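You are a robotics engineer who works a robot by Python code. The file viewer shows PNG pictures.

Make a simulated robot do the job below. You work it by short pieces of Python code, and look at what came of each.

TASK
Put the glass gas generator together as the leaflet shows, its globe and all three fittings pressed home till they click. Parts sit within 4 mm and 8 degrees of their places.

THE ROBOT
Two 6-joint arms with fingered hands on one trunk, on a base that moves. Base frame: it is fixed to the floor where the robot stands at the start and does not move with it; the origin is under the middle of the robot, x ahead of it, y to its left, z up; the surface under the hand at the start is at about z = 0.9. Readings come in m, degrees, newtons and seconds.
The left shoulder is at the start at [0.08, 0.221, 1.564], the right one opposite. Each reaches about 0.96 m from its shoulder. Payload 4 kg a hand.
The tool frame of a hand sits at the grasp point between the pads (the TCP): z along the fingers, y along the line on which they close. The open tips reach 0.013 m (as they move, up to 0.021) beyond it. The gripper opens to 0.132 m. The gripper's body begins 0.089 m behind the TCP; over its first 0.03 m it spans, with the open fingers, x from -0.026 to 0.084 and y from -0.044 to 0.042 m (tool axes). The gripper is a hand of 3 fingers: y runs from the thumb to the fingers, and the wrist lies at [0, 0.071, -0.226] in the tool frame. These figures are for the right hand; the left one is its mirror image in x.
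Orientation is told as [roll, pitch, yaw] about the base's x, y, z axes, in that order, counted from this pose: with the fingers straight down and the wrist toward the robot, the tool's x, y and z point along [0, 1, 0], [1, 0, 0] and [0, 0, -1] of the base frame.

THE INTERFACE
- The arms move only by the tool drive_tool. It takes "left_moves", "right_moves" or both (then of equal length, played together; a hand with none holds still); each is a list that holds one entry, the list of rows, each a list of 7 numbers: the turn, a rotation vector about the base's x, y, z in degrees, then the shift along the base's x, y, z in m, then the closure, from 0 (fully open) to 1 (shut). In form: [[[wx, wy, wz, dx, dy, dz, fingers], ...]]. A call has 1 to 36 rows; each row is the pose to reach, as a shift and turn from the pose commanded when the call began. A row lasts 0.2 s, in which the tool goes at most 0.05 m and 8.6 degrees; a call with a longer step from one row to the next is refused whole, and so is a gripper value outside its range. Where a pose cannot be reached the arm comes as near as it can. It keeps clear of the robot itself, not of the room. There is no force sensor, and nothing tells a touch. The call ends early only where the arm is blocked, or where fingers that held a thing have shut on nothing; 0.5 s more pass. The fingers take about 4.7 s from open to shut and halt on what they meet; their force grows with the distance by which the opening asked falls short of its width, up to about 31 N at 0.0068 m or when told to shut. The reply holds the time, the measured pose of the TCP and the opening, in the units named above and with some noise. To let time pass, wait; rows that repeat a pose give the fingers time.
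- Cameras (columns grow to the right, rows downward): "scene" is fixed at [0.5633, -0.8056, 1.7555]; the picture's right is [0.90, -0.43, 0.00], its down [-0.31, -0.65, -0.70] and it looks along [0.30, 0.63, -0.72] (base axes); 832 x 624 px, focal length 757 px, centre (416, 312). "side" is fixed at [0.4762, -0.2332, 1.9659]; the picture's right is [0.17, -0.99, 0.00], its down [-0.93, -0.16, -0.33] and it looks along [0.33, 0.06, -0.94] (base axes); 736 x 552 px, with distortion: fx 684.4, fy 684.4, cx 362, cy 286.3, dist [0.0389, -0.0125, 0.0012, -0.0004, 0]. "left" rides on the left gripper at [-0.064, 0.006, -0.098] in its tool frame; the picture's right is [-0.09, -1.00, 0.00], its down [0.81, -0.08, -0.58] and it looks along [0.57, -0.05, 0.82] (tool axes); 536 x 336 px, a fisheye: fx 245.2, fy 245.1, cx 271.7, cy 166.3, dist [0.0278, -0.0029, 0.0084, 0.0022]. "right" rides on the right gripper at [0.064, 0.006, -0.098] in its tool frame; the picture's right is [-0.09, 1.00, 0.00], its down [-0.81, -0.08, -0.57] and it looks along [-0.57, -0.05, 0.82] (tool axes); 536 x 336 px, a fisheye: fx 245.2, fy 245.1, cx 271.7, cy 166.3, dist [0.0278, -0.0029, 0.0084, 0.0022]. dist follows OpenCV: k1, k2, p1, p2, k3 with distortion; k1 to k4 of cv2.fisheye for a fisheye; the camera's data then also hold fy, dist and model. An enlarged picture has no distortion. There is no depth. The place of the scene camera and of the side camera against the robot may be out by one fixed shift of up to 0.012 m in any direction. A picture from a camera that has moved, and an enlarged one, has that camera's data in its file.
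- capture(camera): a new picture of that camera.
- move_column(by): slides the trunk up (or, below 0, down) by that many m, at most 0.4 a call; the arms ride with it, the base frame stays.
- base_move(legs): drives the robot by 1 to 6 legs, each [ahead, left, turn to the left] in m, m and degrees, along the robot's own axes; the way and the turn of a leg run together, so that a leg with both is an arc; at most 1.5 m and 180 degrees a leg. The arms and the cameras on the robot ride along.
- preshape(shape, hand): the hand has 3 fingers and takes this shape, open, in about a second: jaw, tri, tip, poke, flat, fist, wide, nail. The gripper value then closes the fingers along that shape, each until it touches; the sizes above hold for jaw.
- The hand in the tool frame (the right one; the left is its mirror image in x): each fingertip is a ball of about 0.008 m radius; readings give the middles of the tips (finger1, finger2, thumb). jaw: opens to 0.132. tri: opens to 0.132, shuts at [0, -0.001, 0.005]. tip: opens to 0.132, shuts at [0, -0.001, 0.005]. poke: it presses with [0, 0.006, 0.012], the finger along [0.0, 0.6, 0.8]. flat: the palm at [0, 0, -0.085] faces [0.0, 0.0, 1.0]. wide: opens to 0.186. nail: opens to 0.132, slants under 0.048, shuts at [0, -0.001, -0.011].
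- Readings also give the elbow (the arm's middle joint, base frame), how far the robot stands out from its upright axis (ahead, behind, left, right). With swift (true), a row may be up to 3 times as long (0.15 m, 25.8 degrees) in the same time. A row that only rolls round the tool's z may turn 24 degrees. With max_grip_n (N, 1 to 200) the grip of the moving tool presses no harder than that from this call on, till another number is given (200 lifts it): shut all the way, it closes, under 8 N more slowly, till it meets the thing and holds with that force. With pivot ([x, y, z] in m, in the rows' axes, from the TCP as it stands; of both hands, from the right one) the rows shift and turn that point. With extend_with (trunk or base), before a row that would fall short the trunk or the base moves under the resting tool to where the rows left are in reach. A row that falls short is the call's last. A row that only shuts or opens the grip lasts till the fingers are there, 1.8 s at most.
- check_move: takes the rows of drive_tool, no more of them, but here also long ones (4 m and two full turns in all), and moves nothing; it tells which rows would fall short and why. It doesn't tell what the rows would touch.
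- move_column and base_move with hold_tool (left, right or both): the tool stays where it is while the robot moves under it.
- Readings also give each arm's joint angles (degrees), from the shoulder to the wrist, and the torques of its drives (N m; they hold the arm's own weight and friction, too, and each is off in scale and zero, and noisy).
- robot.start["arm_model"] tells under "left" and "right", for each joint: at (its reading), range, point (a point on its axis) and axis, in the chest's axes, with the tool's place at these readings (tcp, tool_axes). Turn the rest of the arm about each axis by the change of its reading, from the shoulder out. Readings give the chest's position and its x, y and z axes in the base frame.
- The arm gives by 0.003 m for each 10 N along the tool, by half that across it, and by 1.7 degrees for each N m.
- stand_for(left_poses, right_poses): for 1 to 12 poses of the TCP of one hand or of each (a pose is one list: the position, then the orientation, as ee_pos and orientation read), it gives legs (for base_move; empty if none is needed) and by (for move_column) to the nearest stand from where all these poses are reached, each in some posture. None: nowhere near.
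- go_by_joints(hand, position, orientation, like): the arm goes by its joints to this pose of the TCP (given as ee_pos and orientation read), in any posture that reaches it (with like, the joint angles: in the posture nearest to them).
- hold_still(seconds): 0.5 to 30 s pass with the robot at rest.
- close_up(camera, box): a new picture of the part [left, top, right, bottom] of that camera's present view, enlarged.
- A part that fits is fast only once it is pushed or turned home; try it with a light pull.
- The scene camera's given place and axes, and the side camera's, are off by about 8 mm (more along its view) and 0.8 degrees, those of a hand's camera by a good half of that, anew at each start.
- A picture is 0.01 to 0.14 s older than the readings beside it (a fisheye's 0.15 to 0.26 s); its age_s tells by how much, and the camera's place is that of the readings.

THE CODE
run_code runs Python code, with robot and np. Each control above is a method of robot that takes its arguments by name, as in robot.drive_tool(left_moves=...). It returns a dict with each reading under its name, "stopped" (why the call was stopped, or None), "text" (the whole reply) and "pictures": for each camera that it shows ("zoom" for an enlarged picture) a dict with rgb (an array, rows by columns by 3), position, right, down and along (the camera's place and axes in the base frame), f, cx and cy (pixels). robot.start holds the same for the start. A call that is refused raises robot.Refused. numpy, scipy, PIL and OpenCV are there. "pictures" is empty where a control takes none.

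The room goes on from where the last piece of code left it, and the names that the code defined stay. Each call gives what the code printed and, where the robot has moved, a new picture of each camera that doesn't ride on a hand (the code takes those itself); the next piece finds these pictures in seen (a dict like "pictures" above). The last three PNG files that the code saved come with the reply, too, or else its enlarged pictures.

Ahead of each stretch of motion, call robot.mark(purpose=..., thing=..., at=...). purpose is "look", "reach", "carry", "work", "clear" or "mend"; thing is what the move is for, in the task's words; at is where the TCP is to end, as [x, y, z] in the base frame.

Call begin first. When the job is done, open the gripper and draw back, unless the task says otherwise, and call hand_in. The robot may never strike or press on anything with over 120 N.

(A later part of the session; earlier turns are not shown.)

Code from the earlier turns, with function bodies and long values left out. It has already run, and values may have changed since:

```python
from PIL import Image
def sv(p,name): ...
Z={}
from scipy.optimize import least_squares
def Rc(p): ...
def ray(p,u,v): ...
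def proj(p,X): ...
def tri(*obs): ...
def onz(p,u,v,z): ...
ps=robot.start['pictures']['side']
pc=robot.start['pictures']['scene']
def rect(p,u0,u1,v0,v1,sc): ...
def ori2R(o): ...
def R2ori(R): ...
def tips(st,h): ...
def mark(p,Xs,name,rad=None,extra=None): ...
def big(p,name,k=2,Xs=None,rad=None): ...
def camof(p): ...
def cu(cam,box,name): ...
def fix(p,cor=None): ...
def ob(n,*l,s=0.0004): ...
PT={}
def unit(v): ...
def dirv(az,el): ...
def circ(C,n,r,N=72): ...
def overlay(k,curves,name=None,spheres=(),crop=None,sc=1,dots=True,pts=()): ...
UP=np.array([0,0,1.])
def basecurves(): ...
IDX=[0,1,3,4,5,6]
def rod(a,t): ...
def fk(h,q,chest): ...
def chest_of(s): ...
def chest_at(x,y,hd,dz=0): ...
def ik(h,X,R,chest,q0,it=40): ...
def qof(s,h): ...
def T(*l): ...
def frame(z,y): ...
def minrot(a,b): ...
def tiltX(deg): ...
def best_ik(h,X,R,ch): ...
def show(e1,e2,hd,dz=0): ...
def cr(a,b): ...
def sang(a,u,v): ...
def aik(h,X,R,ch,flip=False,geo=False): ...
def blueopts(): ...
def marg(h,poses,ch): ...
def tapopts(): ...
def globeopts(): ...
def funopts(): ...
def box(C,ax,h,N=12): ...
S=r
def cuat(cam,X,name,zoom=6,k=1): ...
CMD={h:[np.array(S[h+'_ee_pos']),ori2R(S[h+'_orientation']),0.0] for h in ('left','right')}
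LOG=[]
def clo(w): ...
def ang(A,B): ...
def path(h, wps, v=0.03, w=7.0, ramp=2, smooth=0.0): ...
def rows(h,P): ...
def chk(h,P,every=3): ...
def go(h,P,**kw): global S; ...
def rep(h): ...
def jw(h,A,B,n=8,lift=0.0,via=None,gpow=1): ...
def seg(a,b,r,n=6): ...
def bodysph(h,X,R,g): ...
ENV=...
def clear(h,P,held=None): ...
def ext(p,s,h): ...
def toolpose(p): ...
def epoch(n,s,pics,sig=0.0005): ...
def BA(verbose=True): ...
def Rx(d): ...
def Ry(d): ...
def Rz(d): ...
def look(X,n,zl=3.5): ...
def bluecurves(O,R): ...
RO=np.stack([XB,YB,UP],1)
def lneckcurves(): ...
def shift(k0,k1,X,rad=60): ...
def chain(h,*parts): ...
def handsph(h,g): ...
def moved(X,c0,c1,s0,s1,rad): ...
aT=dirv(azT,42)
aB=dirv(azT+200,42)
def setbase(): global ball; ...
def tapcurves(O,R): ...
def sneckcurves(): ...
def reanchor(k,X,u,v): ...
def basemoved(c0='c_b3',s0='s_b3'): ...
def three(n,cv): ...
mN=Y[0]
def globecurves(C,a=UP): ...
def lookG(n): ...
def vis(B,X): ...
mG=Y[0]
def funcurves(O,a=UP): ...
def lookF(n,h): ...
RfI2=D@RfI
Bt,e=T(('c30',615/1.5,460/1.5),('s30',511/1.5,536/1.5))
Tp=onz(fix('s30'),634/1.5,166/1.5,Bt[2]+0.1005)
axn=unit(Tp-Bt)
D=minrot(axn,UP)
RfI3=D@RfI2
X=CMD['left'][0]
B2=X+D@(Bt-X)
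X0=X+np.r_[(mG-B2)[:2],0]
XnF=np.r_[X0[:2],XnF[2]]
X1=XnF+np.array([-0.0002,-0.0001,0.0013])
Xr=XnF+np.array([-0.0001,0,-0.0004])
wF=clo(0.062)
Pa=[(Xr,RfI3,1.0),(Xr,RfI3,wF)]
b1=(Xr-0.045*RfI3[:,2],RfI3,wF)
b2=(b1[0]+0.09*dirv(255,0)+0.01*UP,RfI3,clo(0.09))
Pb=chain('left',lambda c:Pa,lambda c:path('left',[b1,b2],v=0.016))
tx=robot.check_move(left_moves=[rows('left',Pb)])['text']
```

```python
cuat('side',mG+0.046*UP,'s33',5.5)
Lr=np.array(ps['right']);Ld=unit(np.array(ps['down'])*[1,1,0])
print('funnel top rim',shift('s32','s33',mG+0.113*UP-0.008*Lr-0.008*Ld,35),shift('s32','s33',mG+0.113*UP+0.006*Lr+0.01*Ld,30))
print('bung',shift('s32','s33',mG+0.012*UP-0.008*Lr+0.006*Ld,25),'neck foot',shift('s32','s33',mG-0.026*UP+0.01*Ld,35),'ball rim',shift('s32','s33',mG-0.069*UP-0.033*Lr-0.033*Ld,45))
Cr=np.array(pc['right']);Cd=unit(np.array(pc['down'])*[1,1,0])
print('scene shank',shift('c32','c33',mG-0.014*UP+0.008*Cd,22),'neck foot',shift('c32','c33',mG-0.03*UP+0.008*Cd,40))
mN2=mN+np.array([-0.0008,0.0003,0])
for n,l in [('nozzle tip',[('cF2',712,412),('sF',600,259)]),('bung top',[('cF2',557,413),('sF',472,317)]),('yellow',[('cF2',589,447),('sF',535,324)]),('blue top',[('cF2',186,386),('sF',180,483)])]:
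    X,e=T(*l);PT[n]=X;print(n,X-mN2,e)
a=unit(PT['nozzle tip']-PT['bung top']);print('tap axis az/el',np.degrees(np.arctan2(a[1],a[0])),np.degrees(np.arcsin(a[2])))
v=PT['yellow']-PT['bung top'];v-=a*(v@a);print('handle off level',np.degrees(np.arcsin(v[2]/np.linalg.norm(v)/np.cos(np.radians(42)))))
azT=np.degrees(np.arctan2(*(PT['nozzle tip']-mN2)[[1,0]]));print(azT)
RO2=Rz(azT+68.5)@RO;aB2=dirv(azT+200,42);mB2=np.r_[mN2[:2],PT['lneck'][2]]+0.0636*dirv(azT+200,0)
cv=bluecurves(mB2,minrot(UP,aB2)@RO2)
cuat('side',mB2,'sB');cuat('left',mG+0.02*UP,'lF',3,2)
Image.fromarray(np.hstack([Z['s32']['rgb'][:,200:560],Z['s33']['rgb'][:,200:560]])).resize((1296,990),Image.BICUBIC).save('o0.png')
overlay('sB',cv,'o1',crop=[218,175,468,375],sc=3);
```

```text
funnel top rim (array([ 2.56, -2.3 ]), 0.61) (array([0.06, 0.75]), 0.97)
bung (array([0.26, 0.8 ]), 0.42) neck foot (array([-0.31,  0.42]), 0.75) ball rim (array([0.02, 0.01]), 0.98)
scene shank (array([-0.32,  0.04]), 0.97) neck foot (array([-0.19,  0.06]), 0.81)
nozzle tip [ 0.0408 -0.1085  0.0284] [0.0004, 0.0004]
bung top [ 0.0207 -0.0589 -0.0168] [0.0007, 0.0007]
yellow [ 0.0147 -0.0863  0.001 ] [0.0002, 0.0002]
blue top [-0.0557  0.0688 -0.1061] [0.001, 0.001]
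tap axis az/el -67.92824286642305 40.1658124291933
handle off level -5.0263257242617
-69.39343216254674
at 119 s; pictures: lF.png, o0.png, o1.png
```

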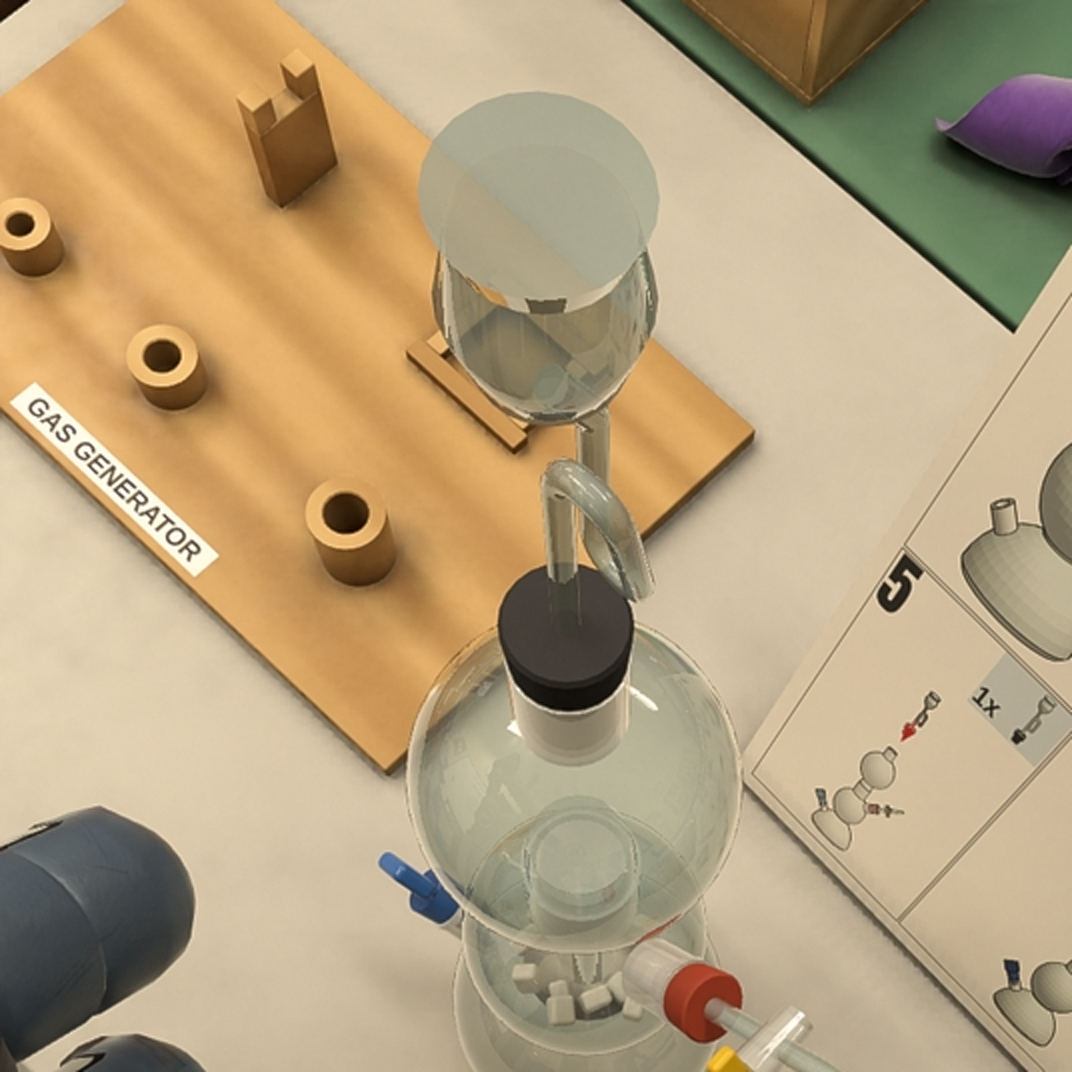

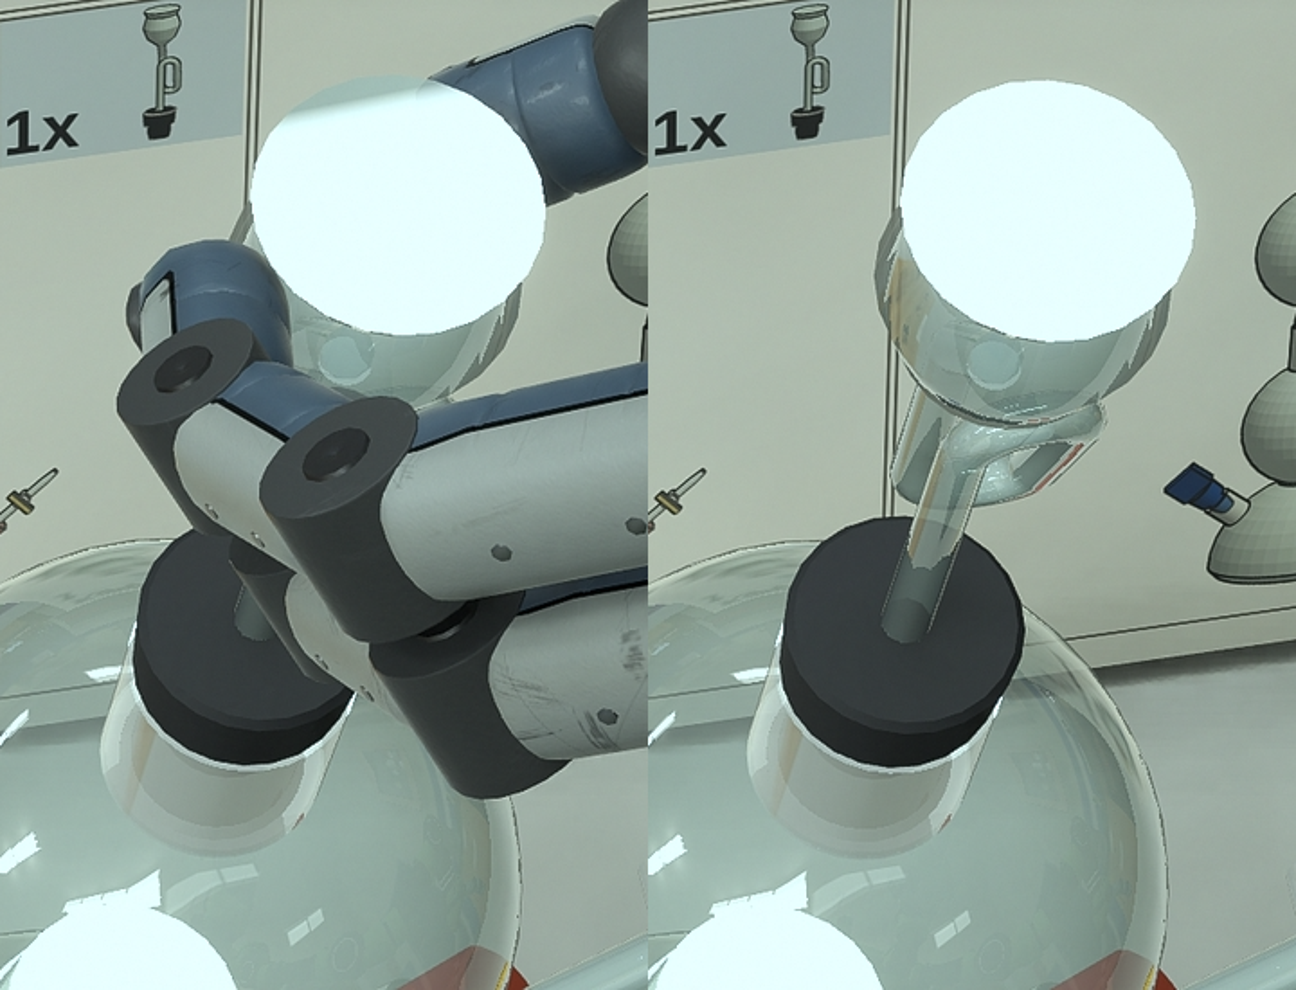

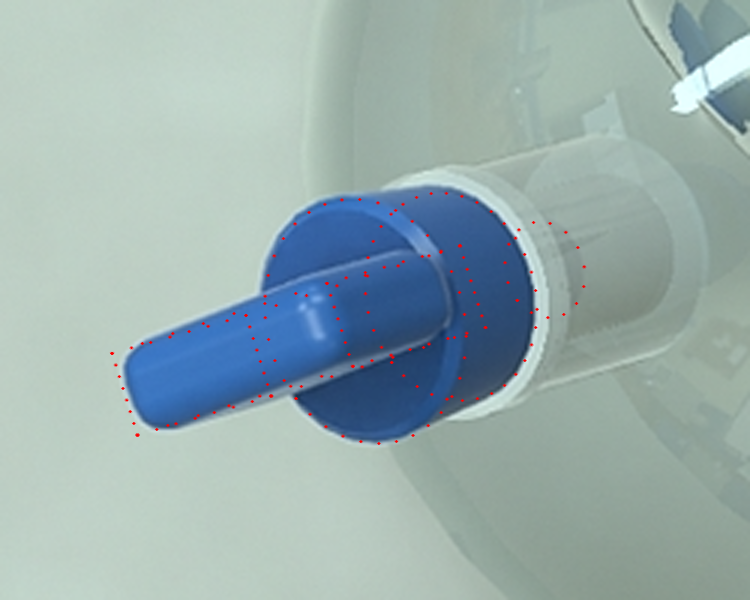

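```python
aT2=dirv(azT,42);mT2=np.r_[mN2[:2],PT['sneck'][2]]+np.linalg.norm((PT['sneck']-PT['neck'])[:2])*dirv(azT,0)
F2=minrot(UP,aT2)@RO2
cuat('scene',mT2+0.035*aT2,'cT');cuat('side',mT2+0.035*aT2,'sT')
cv=tapcurves(mT2,F2)+[circ(mT2,aT2,0.0128,44)]
yel=mT2+F2@np.array([0,-0.0168,0.045])
print('release of tap: handle',shift('c17','c_b4',yel,22),shift('s17','s_b4',yel,18),'tube',shift('c17','c_b4',mT2-0.022*aT2,25),shift('s17','s_b4',mT2-0.02*aT2,30))
ch=chest_of(S)
def force(t,t0s):
    g=lambda t:[l for l in LOG if abs(l[3]['time']-t)<0.06][0][3]
    s=g(t);x,r,Pp,A=fk('left',qof(s,'left'),ch);J=np.cross(A,x-Pp)
    d=np.array(s['left_joint torques'])[IDX]-np.mean([np.array(g(a)['left_joint torques'])[IDX] for a in t0s],0);w=1/np.array([.8,.8,.6,.12,.12,.08])
    return np.linalg.lstsq(J*w[:,None],d*w,rcond=None)[0]
for n,t,t0,a in [('blue press',30.4,[28.1,34.2],aB),('blue pull',32.8,[28.1,34.2],aB),('tap press',54.2,[52.4,57.5],aT),('tap pull',56.0,[52.4,57.5],aT),('globe press',83.6,[81.3],UP),('globe pull',85.0,[81.3],UP),('funnel press 1',105.5,[104.2,110.6,115.9],UP),('funnel press 2',112.3,[104.2,110.6,115.9],UP),('funnel pull 2',114.5,[104.2,110.6,115.9],UP)]:
    F=force(t,t0);print(n,np.round(F,1),'along axis',round(F@a,1))
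overlay('cT',cv,'o0',crop=[130,180,730,460],sc=2);overlay('sT',cv,'o1',crop=[100,130,660,420],sc=2);
```

```text
release of tap: handle (array([-6.92,  9.1 ]), 0.57) (array([1.2 , 2.26]), 0.49) tube (array([9.67, 6.86]), 0.56) (array([ 0.35, -0.55]), 0.67)
blue press [ 3.6 -1.5 -7.9] along axis -7.8
blue pull [-2.4  2.1  4.8] along axis 5.5
tap press [-2.   4.3 -8.5] along axis -9.1
tap pull [ 0.6 -1.4  5.8] along axis 5.0
globe press [ -4.4   7.7 -12.2] along axis -12.2
globe pull [0.2 0.2 3.6] along axis 3.6
funnel press 1 [  2.8   2.9 -13.6] along axis -13.6
funnel press 2 [  6.4   3.  -20. ] along axis -20.0
funnel pull 2 [-3.  -1.1  6.5] along axis 6.5
at 119 s; pictures: sT.png, o0.png, o1.png
```

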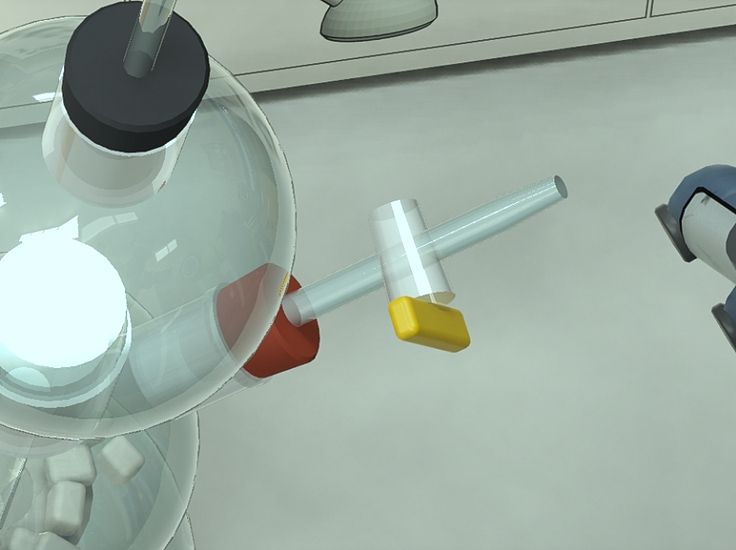

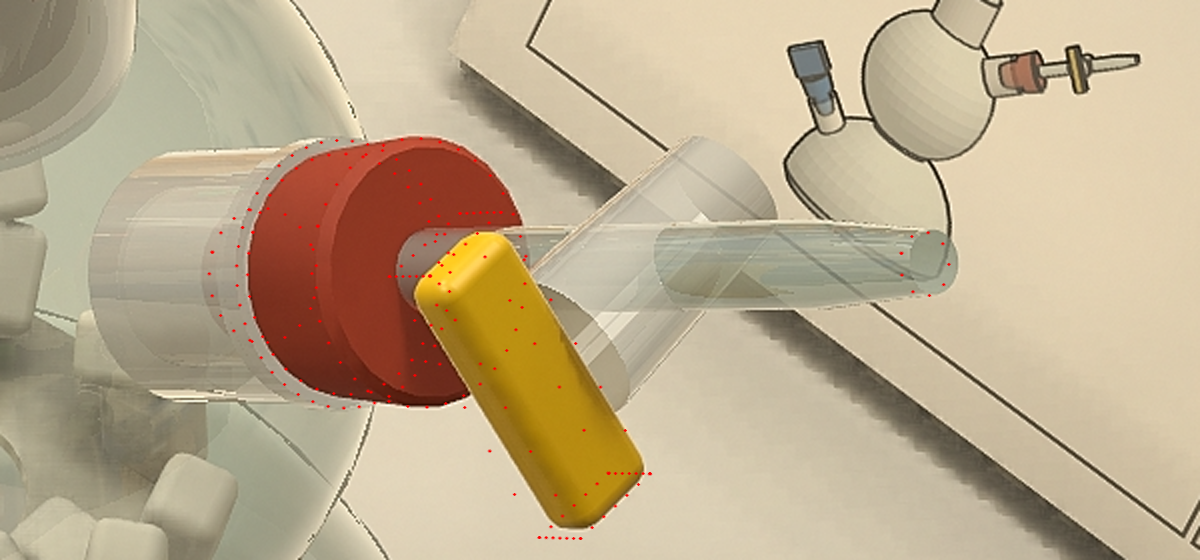

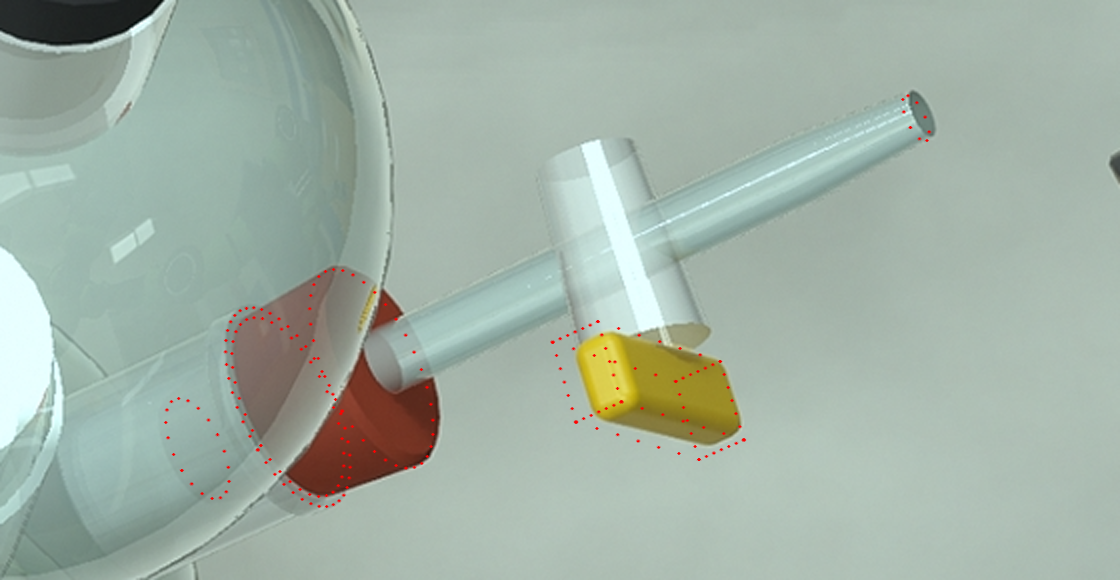

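```python
from scipy.ndimage import map_coordinates, gaussian_filter1d
def edgefit(k,C,r,azs,sign,win=0.0009):
    p=fix(k);im=p['rgb'].astype(float).mean(2);rs=np.linspace(-win,win,91);out=[]
    for a in azs:
        q=proj(p,C+np.outer(r+rs,dirv(a,0)));v=map_coordinates(im,[q[:,1],q[:,0]],order=3);g=sign*gaussian_filter1d(v,6,order=1);out.append(rs[g.argmax()])
    return np.array(out)*1000
def rel(k0,k1,C,r,azs,sign,win=0.0009):
    d=edgefit(k1,C,r,azs,sign,win)-edgefit(k0,C,r,azs,sign,win);A=np.stack([np.cos(np.radians(azs)),np.sin(np.radians(azs))],1)
    s=least_squares(lambda x:A@x-d,[0,0],loss='cauchy',f_scale=0.06);return np.round(s.x,2),round(float(np.median(np.abs(s.fun))),3)
for k0,k1 in (('s28','s31'),('s31','s32'),('s32','s33'),('s28','s33')):
    print(k0,k1,'bung foot',rel(k0,k1,mG,0.0133,np.arange(110,225,2.),1),'neck rim',rel(k0,k1,mG,0.0142,np.arange(110,225,2.),-1),'top',rel(k0,k1,mG+0.113*UP,0.0155,np.arange(90,290,2.),-1,0.0013))
for k0,k1 in (('c28','c31'),('c31','c32'),('c32','c33'),('c28','c33')):
    print(k0,k1,'bung foot',rel(k0,k1,mG,0.0133,np.arange(240,315,1.5),1),'neck rim',rel(k0,k1,mG,0.0142,np.arange(240,315,1.5),-1))
cuat('left',mG,'lF2',9,2);
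```

```text
s28 s31 bung foot (array([ 0.11, -0.07]), 0.016) neck rim (array([ 0.08, -0.07]), 0.049) top (array([ 0.65, -0.34]), 0.05)
s31 s32 bung foot (array([-0.  ,  0.16]), 0.013) neck rim (array([-0.01,  0.16]), 0.024) top (array([-0.19,  0.17]), 0.032)
s32 s33 bung foot (array([-0.32,  0.09]), 0.015) neck rim (array([-0.29,  0.1 ]), 0.044) top (array([-0.71, -0.25]), 0.051)
s28 s33 bung foot (array([-0.22,  0.18]), 0.018) neck rim (array([-0.23,  0.17]), 0.045) top (array([-0.28, -0.42]), 0.039)
c28 c31 bung foot (array([ 0.1 , -0.08]), 0.024) neck rim (array([ 0.09, -0.04]), 0.048)
c31 c32 bung foot (array([-0.1 ,  0.18]), 0.024) neck rim (array([-0.01,  0.19]), 0.047)
c32 c33 bung foot (array([-0.29,  0.04]), 0.023) neck rim (array([-0.34,  0.06]), 0.047)
c28 c33 bung foot (array([-0.3 ,  0.14]), 0.022) neck rim (array([-0.3 ,  0.18]), 0.042)
at 119 s; pictures: lF2.png
```

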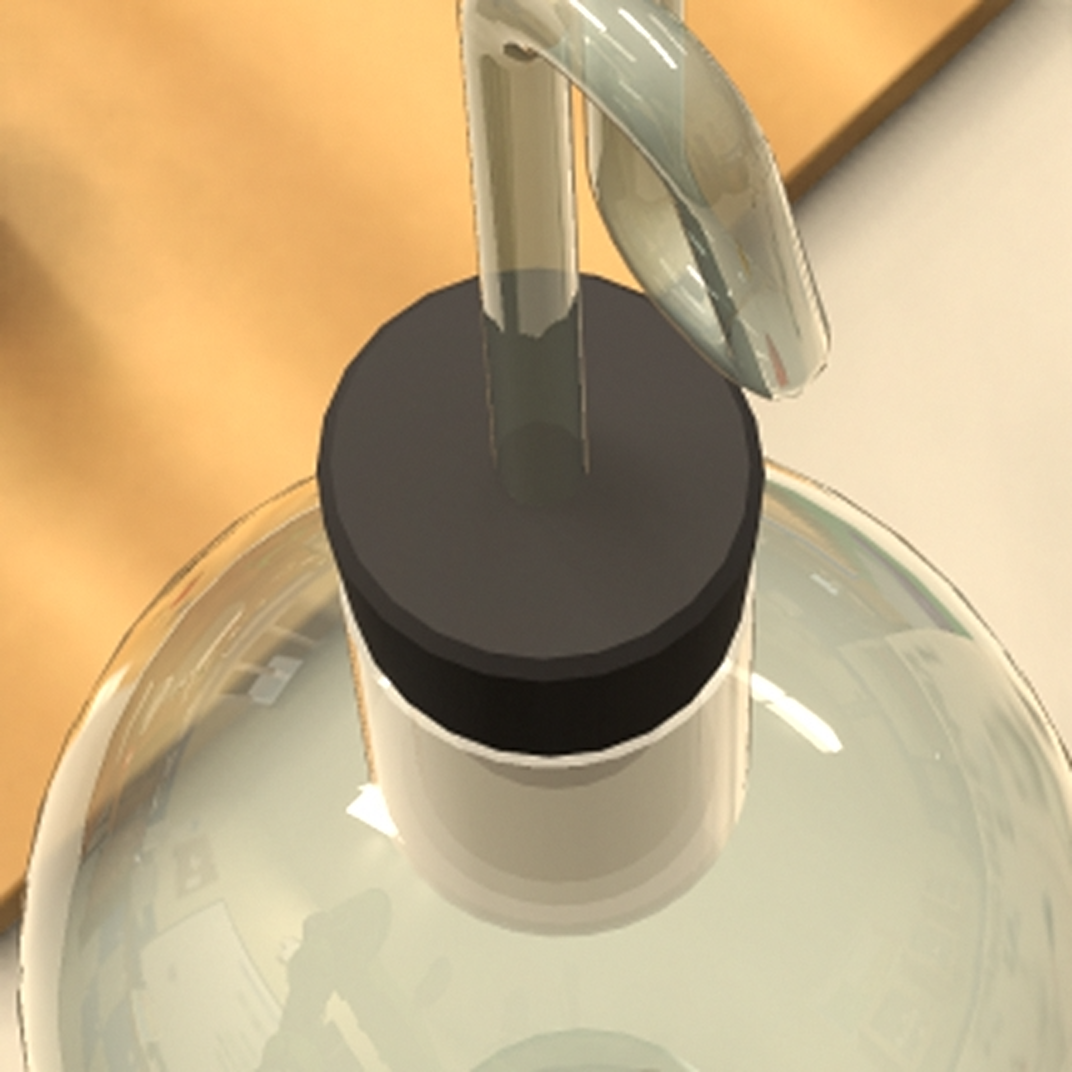

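Request:
hand_in()

```text
Handed in.
```

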